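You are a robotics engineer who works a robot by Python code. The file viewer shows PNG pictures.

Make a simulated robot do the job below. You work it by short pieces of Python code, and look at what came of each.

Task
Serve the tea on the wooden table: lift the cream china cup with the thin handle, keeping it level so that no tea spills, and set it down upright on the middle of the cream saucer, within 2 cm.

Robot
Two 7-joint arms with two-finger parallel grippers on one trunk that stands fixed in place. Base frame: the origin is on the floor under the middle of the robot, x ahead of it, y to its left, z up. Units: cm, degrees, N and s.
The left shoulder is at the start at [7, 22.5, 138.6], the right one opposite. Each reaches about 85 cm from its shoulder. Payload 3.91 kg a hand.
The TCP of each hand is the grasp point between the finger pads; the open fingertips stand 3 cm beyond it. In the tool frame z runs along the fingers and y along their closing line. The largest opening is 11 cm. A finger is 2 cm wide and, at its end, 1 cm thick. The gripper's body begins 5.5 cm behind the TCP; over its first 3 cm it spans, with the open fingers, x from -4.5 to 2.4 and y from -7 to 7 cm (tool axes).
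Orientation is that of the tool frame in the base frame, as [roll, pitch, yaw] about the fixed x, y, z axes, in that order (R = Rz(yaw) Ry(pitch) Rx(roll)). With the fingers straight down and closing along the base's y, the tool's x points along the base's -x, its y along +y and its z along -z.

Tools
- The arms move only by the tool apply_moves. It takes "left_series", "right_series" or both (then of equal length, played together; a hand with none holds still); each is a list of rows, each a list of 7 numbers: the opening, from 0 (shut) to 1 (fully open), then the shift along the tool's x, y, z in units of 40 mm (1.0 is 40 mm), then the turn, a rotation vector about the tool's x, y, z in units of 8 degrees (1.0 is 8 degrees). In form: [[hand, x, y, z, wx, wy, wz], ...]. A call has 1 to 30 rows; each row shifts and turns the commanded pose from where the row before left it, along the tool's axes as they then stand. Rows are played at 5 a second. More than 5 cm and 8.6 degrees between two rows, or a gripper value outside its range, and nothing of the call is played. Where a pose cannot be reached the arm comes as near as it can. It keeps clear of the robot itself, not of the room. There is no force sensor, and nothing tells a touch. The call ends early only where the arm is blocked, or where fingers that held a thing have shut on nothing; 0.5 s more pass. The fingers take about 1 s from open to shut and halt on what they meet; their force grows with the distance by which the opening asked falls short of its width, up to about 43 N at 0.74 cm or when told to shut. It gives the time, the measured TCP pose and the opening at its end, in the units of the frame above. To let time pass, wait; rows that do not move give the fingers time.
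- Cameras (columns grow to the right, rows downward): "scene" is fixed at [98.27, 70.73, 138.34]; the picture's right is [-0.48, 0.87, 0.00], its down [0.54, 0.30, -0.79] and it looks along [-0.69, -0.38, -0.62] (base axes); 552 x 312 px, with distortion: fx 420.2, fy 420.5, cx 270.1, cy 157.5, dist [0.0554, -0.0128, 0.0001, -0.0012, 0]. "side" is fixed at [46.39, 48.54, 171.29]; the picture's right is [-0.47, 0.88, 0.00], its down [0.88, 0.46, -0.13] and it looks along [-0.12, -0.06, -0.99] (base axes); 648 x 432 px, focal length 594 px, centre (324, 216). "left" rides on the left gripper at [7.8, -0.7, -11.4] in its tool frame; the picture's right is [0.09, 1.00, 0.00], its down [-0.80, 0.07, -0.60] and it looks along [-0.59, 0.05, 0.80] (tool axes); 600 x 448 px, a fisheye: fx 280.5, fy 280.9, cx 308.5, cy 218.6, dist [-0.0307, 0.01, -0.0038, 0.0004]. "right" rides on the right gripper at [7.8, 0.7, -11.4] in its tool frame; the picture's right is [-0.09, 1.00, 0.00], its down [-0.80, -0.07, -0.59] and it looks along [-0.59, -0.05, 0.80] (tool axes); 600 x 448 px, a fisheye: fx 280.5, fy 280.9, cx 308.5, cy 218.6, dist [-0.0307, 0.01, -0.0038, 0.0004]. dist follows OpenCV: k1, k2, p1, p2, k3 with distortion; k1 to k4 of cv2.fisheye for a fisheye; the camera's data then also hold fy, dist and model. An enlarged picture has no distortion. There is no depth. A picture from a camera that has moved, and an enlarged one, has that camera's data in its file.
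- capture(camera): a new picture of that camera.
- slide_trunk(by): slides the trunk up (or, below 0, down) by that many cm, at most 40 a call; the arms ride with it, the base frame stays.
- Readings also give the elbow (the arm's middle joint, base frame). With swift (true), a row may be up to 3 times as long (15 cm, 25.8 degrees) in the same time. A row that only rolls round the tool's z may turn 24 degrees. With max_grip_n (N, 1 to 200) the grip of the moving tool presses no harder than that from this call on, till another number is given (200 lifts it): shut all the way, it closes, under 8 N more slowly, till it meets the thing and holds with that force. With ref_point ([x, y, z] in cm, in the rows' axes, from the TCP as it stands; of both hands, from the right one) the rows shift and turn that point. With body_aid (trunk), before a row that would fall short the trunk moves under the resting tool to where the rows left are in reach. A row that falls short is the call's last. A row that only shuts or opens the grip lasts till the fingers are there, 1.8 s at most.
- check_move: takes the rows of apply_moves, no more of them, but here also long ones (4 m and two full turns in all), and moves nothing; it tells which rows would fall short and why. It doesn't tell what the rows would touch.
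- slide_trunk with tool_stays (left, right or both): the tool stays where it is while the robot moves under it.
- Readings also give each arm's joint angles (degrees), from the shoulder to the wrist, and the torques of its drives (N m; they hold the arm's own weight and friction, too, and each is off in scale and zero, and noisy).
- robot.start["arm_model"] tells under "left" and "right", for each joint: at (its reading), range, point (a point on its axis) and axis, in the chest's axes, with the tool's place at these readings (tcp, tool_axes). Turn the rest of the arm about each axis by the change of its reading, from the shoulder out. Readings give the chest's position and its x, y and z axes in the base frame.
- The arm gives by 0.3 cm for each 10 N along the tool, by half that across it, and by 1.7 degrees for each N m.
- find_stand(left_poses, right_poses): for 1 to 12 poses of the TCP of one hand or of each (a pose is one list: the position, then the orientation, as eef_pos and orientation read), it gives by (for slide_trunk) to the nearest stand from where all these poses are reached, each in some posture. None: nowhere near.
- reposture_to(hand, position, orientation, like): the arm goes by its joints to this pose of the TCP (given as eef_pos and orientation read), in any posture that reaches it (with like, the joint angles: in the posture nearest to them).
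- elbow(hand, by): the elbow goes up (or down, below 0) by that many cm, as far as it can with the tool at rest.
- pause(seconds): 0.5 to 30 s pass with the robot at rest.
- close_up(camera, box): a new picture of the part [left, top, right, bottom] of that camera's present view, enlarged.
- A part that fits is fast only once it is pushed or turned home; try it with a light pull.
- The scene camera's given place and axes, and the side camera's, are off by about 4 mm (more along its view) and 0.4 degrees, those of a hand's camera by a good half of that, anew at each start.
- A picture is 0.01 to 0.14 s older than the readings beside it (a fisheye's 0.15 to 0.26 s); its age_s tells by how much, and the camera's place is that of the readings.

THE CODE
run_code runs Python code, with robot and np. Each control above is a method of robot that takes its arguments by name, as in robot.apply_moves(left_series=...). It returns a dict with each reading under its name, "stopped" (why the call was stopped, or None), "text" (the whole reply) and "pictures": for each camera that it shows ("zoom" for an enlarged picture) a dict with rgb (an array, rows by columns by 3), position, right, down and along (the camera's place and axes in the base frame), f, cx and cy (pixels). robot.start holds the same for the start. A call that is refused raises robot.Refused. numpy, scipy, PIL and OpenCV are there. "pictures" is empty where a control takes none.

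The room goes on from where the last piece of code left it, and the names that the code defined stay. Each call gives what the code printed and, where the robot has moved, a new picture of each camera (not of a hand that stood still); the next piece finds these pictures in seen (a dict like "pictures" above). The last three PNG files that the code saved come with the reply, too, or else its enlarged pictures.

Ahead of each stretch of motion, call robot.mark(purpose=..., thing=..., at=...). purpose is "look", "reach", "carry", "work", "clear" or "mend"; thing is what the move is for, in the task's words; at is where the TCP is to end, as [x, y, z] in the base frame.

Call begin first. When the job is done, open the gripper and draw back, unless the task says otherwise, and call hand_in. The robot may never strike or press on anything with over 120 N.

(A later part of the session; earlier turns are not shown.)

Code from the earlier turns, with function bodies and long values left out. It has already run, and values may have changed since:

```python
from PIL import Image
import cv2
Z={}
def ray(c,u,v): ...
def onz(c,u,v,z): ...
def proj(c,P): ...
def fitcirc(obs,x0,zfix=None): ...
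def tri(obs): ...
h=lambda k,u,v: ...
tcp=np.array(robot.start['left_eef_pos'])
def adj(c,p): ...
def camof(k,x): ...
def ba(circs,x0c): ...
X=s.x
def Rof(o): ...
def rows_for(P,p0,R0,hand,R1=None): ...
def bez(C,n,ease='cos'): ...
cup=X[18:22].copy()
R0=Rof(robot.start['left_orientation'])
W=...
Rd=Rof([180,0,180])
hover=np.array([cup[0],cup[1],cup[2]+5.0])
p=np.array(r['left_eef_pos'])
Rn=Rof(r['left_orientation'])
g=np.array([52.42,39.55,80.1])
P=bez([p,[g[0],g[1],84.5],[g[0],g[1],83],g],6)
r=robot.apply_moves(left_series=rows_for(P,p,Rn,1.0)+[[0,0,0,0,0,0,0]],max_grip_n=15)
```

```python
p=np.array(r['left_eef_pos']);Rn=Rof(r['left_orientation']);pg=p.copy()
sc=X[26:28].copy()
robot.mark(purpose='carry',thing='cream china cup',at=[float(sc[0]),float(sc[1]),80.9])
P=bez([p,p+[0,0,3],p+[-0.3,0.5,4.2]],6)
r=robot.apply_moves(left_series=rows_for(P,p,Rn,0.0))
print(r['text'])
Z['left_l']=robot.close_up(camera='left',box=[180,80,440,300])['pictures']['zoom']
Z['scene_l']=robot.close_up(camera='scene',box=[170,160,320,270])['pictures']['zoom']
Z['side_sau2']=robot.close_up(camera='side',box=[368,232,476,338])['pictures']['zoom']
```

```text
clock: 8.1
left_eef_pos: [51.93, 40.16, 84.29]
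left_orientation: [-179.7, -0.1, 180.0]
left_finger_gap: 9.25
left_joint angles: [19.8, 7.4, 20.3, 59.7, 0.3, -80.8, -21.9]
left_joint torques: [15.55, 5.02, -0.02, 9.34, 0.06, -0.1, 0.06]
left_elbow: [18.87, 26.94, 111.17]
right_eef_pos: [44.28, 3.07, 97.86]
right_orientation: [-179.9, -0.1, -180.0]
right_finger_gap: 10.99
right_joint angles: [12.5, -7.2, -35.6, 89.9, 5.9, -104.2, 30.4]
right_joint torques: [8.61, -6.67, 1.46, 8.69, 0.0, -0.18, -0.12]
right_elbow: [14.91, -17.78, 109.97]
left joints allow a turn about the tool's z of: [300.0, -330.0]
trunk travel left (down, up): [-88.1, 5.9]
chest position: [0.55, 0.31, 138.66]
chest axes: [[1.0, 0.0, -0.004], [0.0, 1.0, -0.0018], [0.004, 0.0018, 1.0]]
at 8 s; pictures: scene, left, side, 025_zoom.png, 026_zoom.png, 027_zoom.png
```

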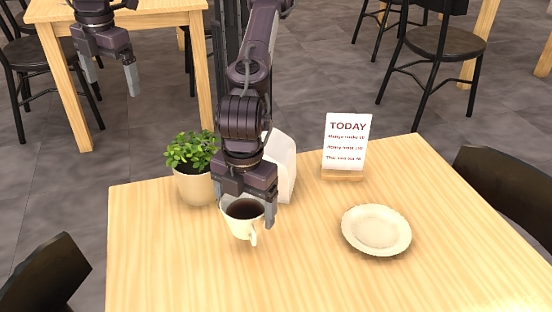

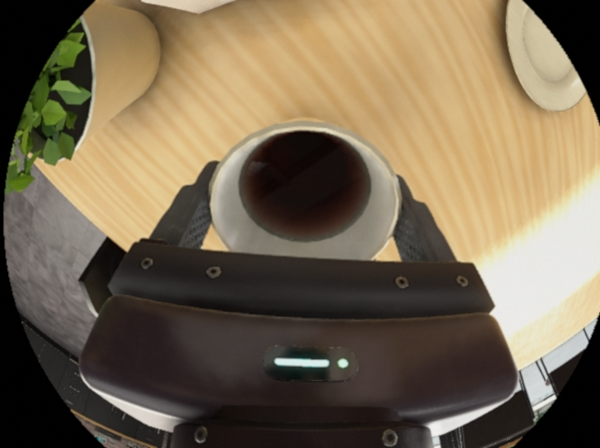

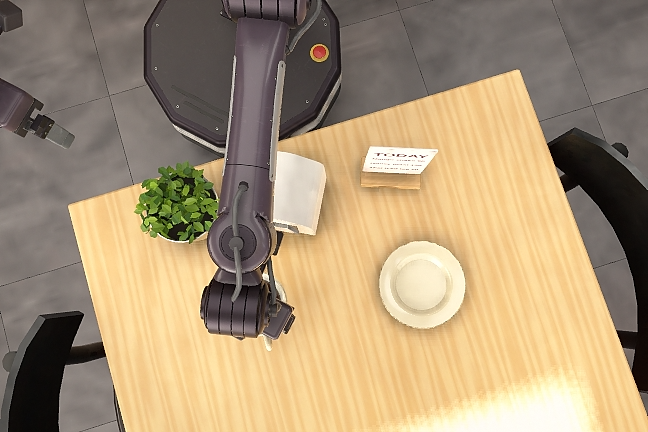

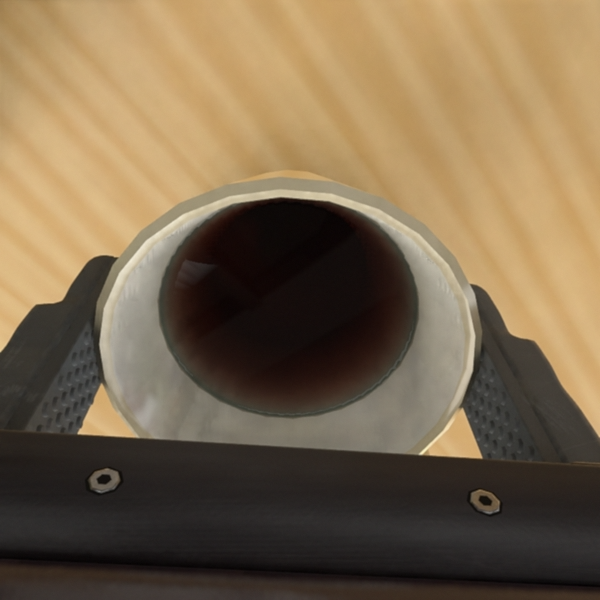

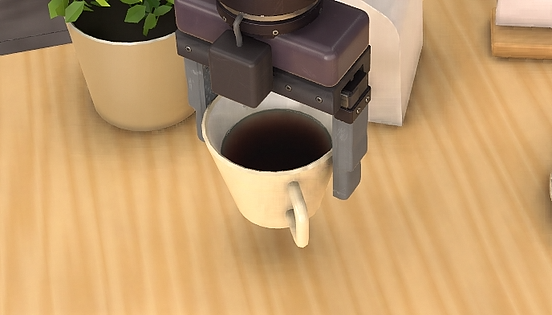

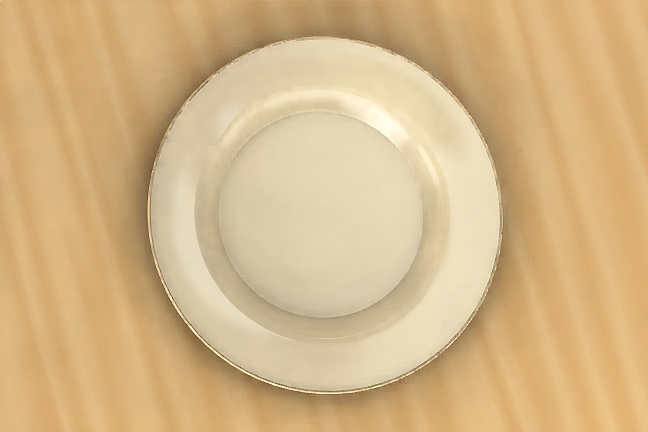

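```python
p=np.array(r['left_eef_pos']);Rn=Rof(r['left_orientation'])
t=np.array([sc[0]+0.05,sc[1],82.6])
P=bez([p,p+[-2,5,1.2],[t[0]+3,t[1]-3.5,85.8],[t[0],t[1],85.5],t],18)
print(P.round(1))
rows=rows_for(P,p,Rn,0.0)
robot.mark(purpose='carry',thing='cream china cup',at=[float(sc[0]),float(sc[1]),80.9])
r=robot.apply_moves(left_series=rows)
print(r['text'])
Z['left_c']=robot.close_up(camera='left',box=[180,30,440,280])['pictures']['zoom']
Z['scene_c']=robot.close_up(camera='scene',box=[310,160,460,270])['pictures']['zoom']
pn=np.array(r['left_eef_pos'])
for k in ['left_c','scene_c']:
    v=Z[k];im=cv2.resize(v['rgb'],None,fx=2,fy=2,interpolation=cv2.INTER_CUBIC)
    a=np.linspace(0,2*np.pi,36,endpoint=False)
    for c,col in ((X[22:26],(0,0,255)),(X[26:30],(0,0,255)),(X[30:34]+np.r_[pn-pg,0],(255,0,0))):
        for u,w in proj(camof(k,X),np.c_[c[0]+c[3]*np.cos(a),c[1]+c[3]*np.sin(a),a*0+c[2]])*2: cv2.circle(im,(int(u),int(w)),2,col,-1)
    Image.fromarray(im).save(k+'.png')
```

```text
[[51.9 40.3 84.3]
 [51.6 40.9 84.4]
 [51.2 41.8 84.6]
 [50.5 42.9 84.8]
 [49.7 44.4 84.9]
 [48.7 46.  85.1]
 [47.5 47.8 85.2]
 [46.3 49.6 85.3]
 [44.9 51.6 85.4]
 [43.6 53.5 85.4]
 [42.3 55.3 85.3]
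 [41.  57.  85.2]
 [39.8 58.5 85. ]
 [38.9 59.8 84.6]
 [38.1 60.8 84.1]
 [37.7 61.3 83.4]
 [37.6 61.4 82.8]
 [37.6 61.4 82.6]]
clock: 12.0
left_eef_pos: [37.62, 61.35, 82.86]
left_orientation: [179.8, 0.0, 180.0]
left_finger_gap: 9.25
left_joint angles: [14.0, 21.3, 48.1, 51.7, -13.0, -76.0, -38.8]
left_joint torques: [10.26, 13.34, 0.38, 9.11, 0.05, 0.05, -0.01]
left_elbow: [14.97, 34.99, 112.13]
right_eef_pos: [44.27, 3.06, 97.86]
right_orientation: [-180.0, -0.1, -180.0]
right_finger_gap: 10.99
right_joint angles: [12.4, -7.2, -35.4, 89.9, 5.9, -104.2, 30.2]
right_joint torques: [8.71, -6.33, 1.5, 8.77, 0.04, -0.18, -0.08]
right_elbow: [14.91, -17.78, 109.97]
left joints allow a turn about the tool's z of: [280.0, -350.0]
trunk travel left (down, up): [-88.1, 5.9]
chest position: [0.47, 0.4, 138.58]
chest axes: [[1.0, 0.0, -0.0034], [0.0, 1.0, -0.0027], [0.0034, 0.0027, 1.0]]
at 12 s; pictures: scene, left, side, left_c.png, scene_c.png
```

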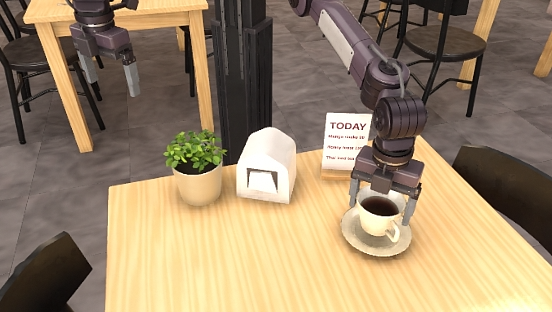

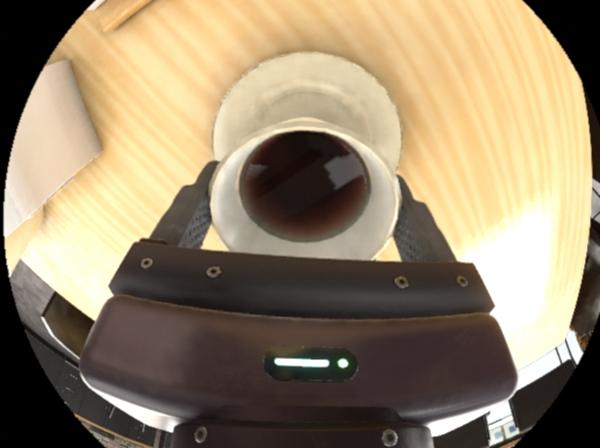

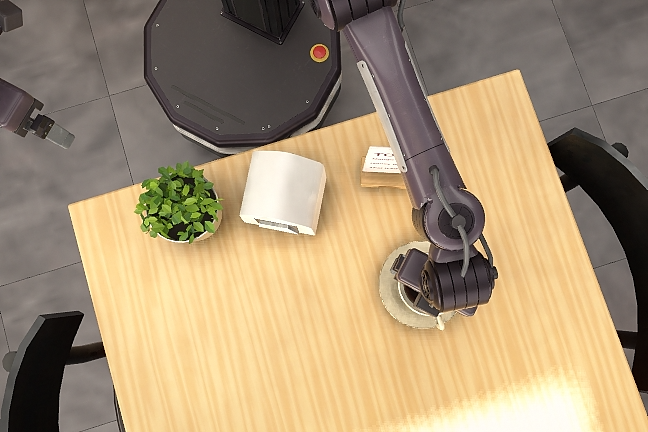

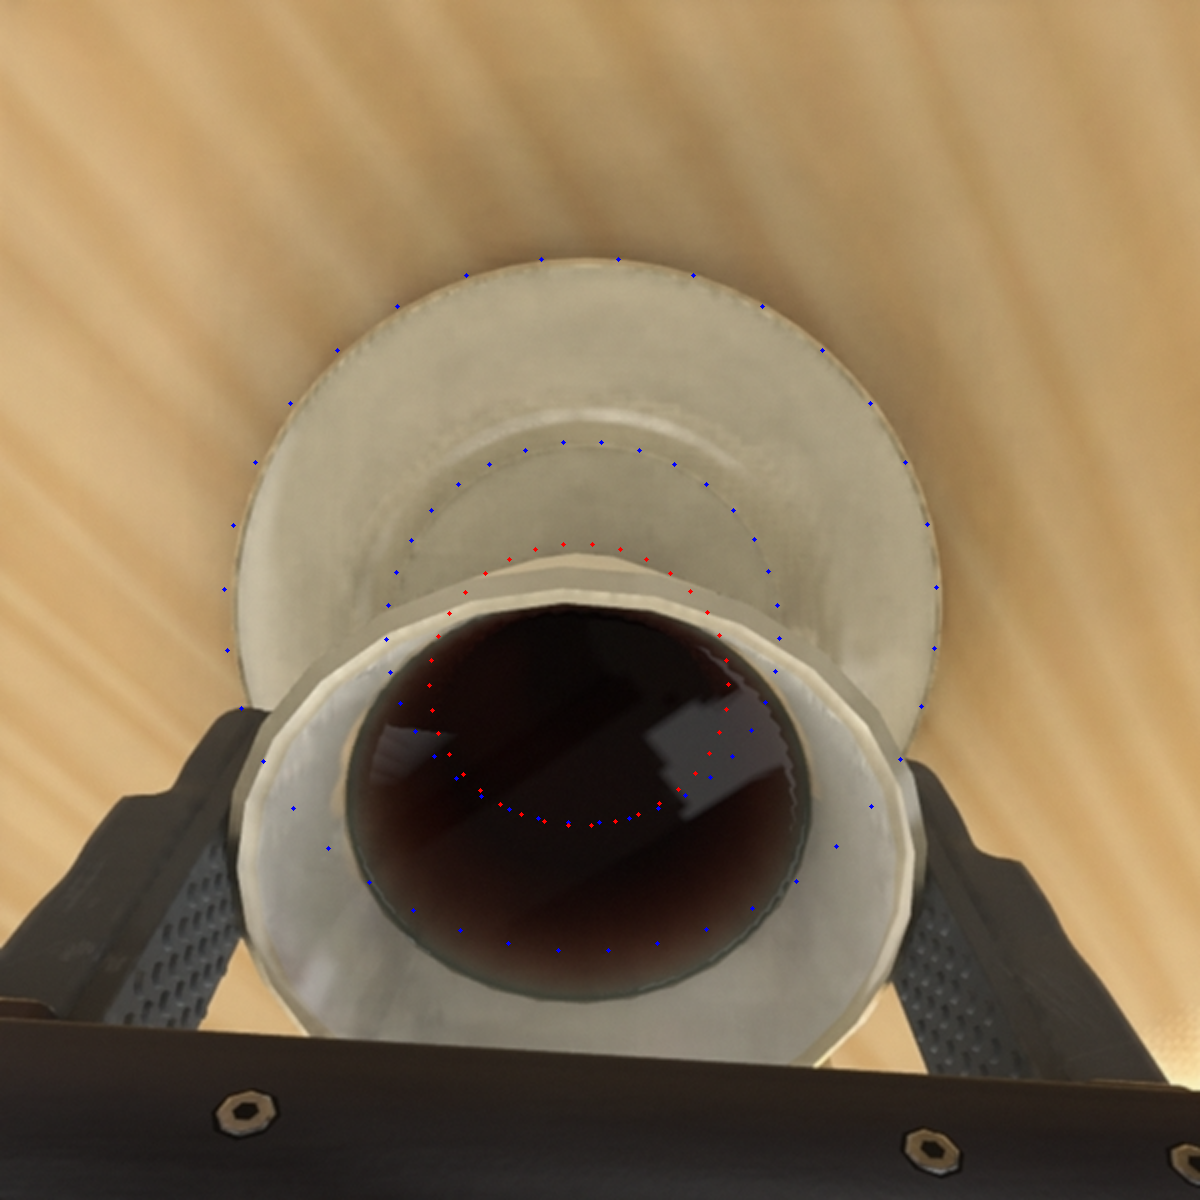

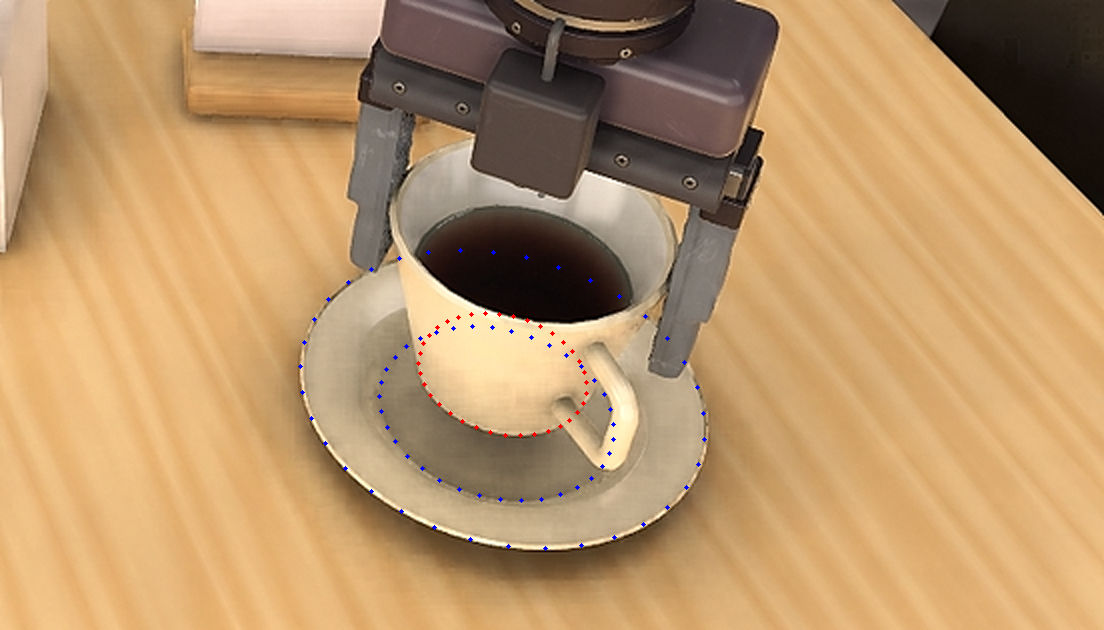

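```python
p=np.array(r['left_eef_pos']);Rn=Rof(r['left_orientation'])
t=np.array([37.55,61.5,80.65])
P=bez([p,t],7,'minjerk')
robot.mark(purpose='carry',thing='cream china cup',at=t.tolist())
r=robot.apply_moves(left_series=rows_for(P,p,Rn,0.0))
print(r['text'])
Z['left_d']=robot.close_up(camera='left',box=[180,80,440,300])['pictures']['zoom']
Z['scene_d']=robot.close_up(camera='scene',box=[326,190,426,265])['pictures']['zoom']
```

```text
clock: 13.9
left_eef_pos: [37.59, 61.46, 80.79]
left_orientation: [179.7, 0.1, 180.0]
left_finger_gap: 9.25
left_joint angles: [15.4, 23.2, 46.7, 44.8, -12.1, -71.3, -39.3]
left_joint torques: [9.06, 11.87, 0.31, 6.79, 0.08, -0.12, 0.03]
left_elbow: [15.55, 35.55, 113.06]
right_eef_pos: [44.25, 3.04, 97.86]
right_orientation: [-180.0, -0.1, -180.0]
right_finger_gap: 10.99
right_joint angles: [12.4, -7.2, -35.4, 89.9, 5.9, -104.2, 30.3]
right_joint torques: [9.11, -6.76, 1.45, 8.52, 0.05, -0.12, -0.12]
right_elbow: [14.91, -17.78, 109.97]
left joints allow a turn about the tool's z of: [280.0, -340.0]
trunk travel left (down, up): [-88.1, 5.9]
chest position: [0.43, 0.36, 138.58]
chest axes: [[1.0, 0.0, -0.0031], [0.0, 1.0, -0.0024], [0.0031, 0.0024, 1.0]]
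at 14 s; pictures: scene, left, side, 034_zoom.png, 035_zoom.png
```

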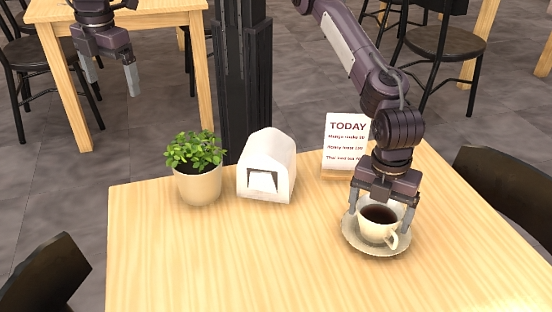

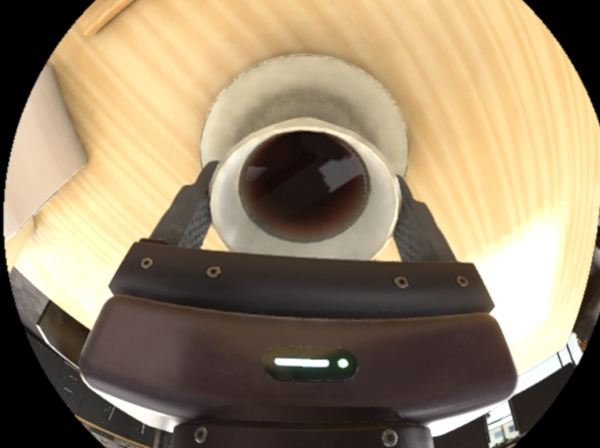

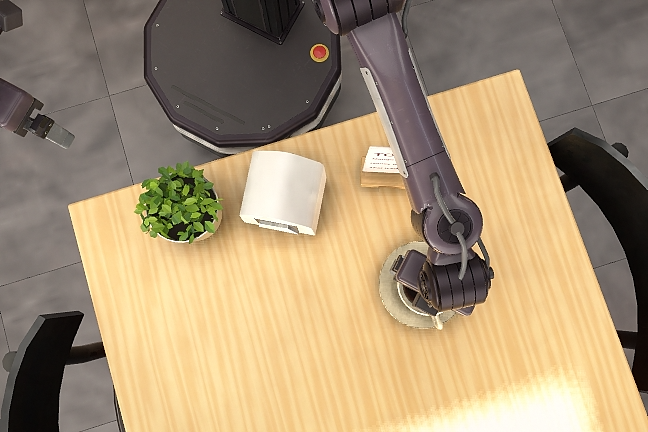

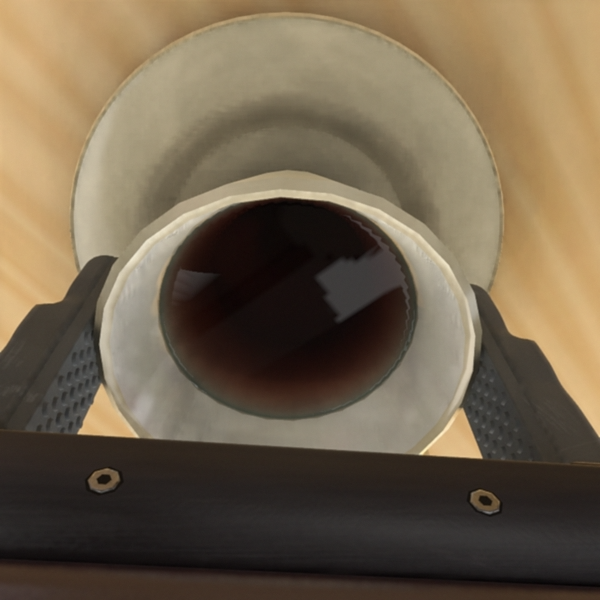

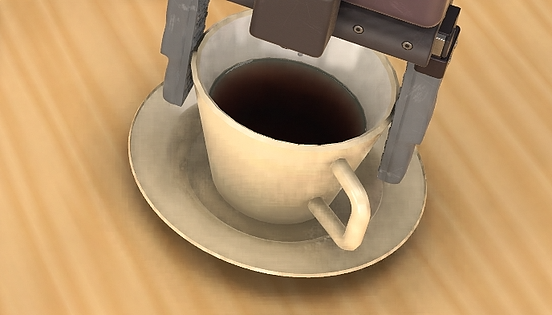

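```python
p=np.array(r['left_eef_pos']);Rn=Rof(r['left_orientation'])
t=p+[0,0,15]
robot.mark(purpose='clear',thing='cream china cup',at=t.tolist())
rows=[[1,0,0,0,0,0,0]]+rows_for(bez([p,t],9,'minjerk'),p,Rn,1.0)
ck=robot.check_move(left_series=rows)['text'];print(ck)
if 'every row is in reach' in ck:
    r=robot.apply_moves(left_series=rows)
    print(r['text'])
    Z['left_e']=robot.close_up(camera='left',box=[215,15,405,195])['pictures']['zoom']
    Z['scene_e']=robot.close_up(camera='scene',box=[326,190,426,265])['pictures']['zoom']
```

```text
every row is in reach
clock: 16.6
left_eef_pos: [37.6, 61.62, 95.64]
left_orientation: [179.8, 0.1, 180.0]
left_finger_gap: 10.94
left_joint angles: [15.1, 17.4, 54.1, 75.2, -17.6, -98.0, -38.5]
left_joint torques: [9.72, 12.06, -0.52, 7.92, 0.07, -0.1, 0.05]
left_elbow: [15.6, 32.94, 111.88]
right_eef_pos: [44.26, 3.06, 97.88]
right_orientation: [-180.0, 0.0, -180.0]
right_finger_gap: 10.99
right_joint angles: [12.5, -7.3, -35.4, 89.8, 5.9, -104.2, 30.3]
right_joint torques: [8.27, -6.3, 1.68, 9.01, 0.0, -0.16, -0.09]
right_elbow: [14.95, -17.47, 110.04]
left joints allow a turn about the tool's z of: [190.0, -20.0]
trunk travel left (down, up): [-88.1, 5.9]
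chest position: [0.46, 0.32, 138.63]
chest axes: [[1.0, 0.0, -0.0031], [0.0, 1.0, -0.0022], [0.0031, 0.0022, 1.0]]
at 17 s; pictures: scene, left, side, 039_zoom.png, 040_zoom.png
```

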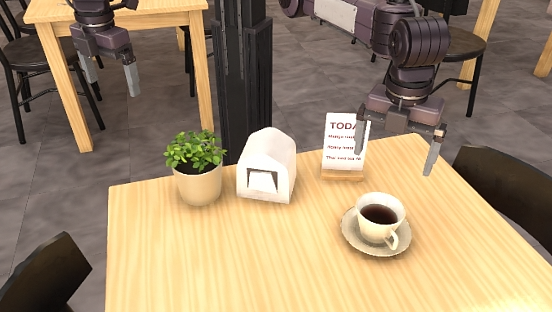

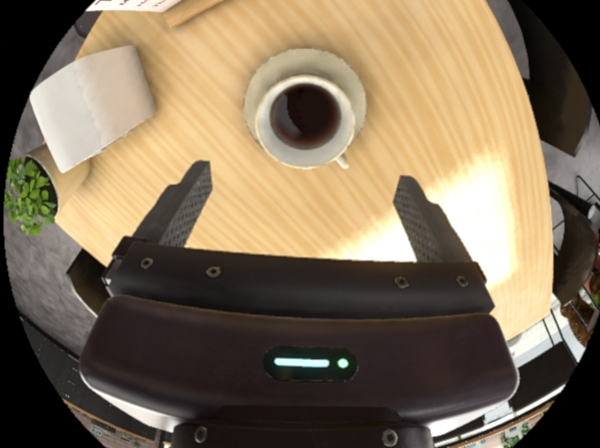

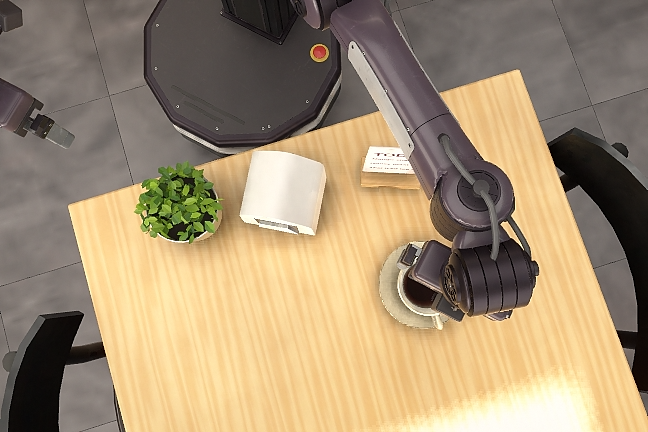

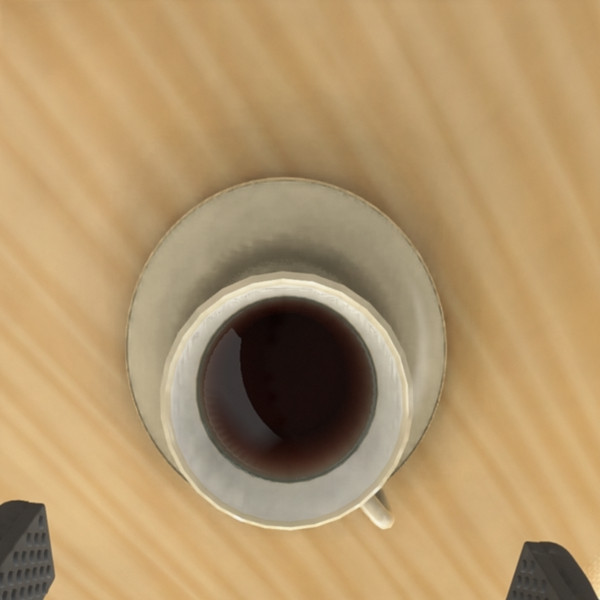

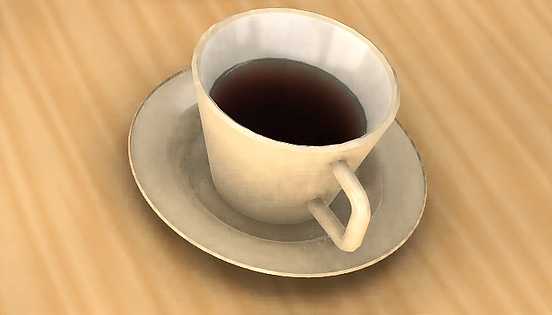

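```python
Z['A']=camof('left_e',X);Z['B']=camof('scene_e',X)
c1=fitcirc({'A':[(288,272),(162,405),(413,405),(288,530)],'B':[(192,65),(400,100),(275,8),(315,155)]},[37.5,61.5,81.3,4.65])
c2=fitcirc({'A':[(288,177),(125,352),(447,352)],'B':[(128,145),(427,190),(305,278)]},[37.5,61.5,75.7,6.9])
c3=fitcirc({'A':[(288,296),(197,390),(378,390),(288,483)],'B':[(275,57),(368,122)]},[37.5,61.5,79,3.6])
print(c1,c2,c3,sep='\n');print('offset',np.hypot(*(c1[0][:2]-c2[0][:2])),'tea below rim',c1[0][2]-c3[0][2],'before',X[20]-X[36])
```

```text
(array([37.78, 61.56, 81.5 ,  4.67]), array([ 0.04, -0.1 ,  0.07,  0.02,  0.05, -0.11,  0.03,  0.01]))
(array([37.64, 61.51, 75.85,  6.98]), array([ 0.01, -0.04,  0.09,  0.05, -0.08, -0.02]))
(array([37.73, 61.6 , 79.31,  3.59]), array([ 0.02, -0.03,  0.05,  0.02,  0.01, -0.07]))
offset 0.14866068747318703 tea below rim 2.1899999999999977 before 2.3540855639064375
at 17 s; pictures: none, as the robot has not moved
```

Request:
hand_in()

```text
Handed in.
```

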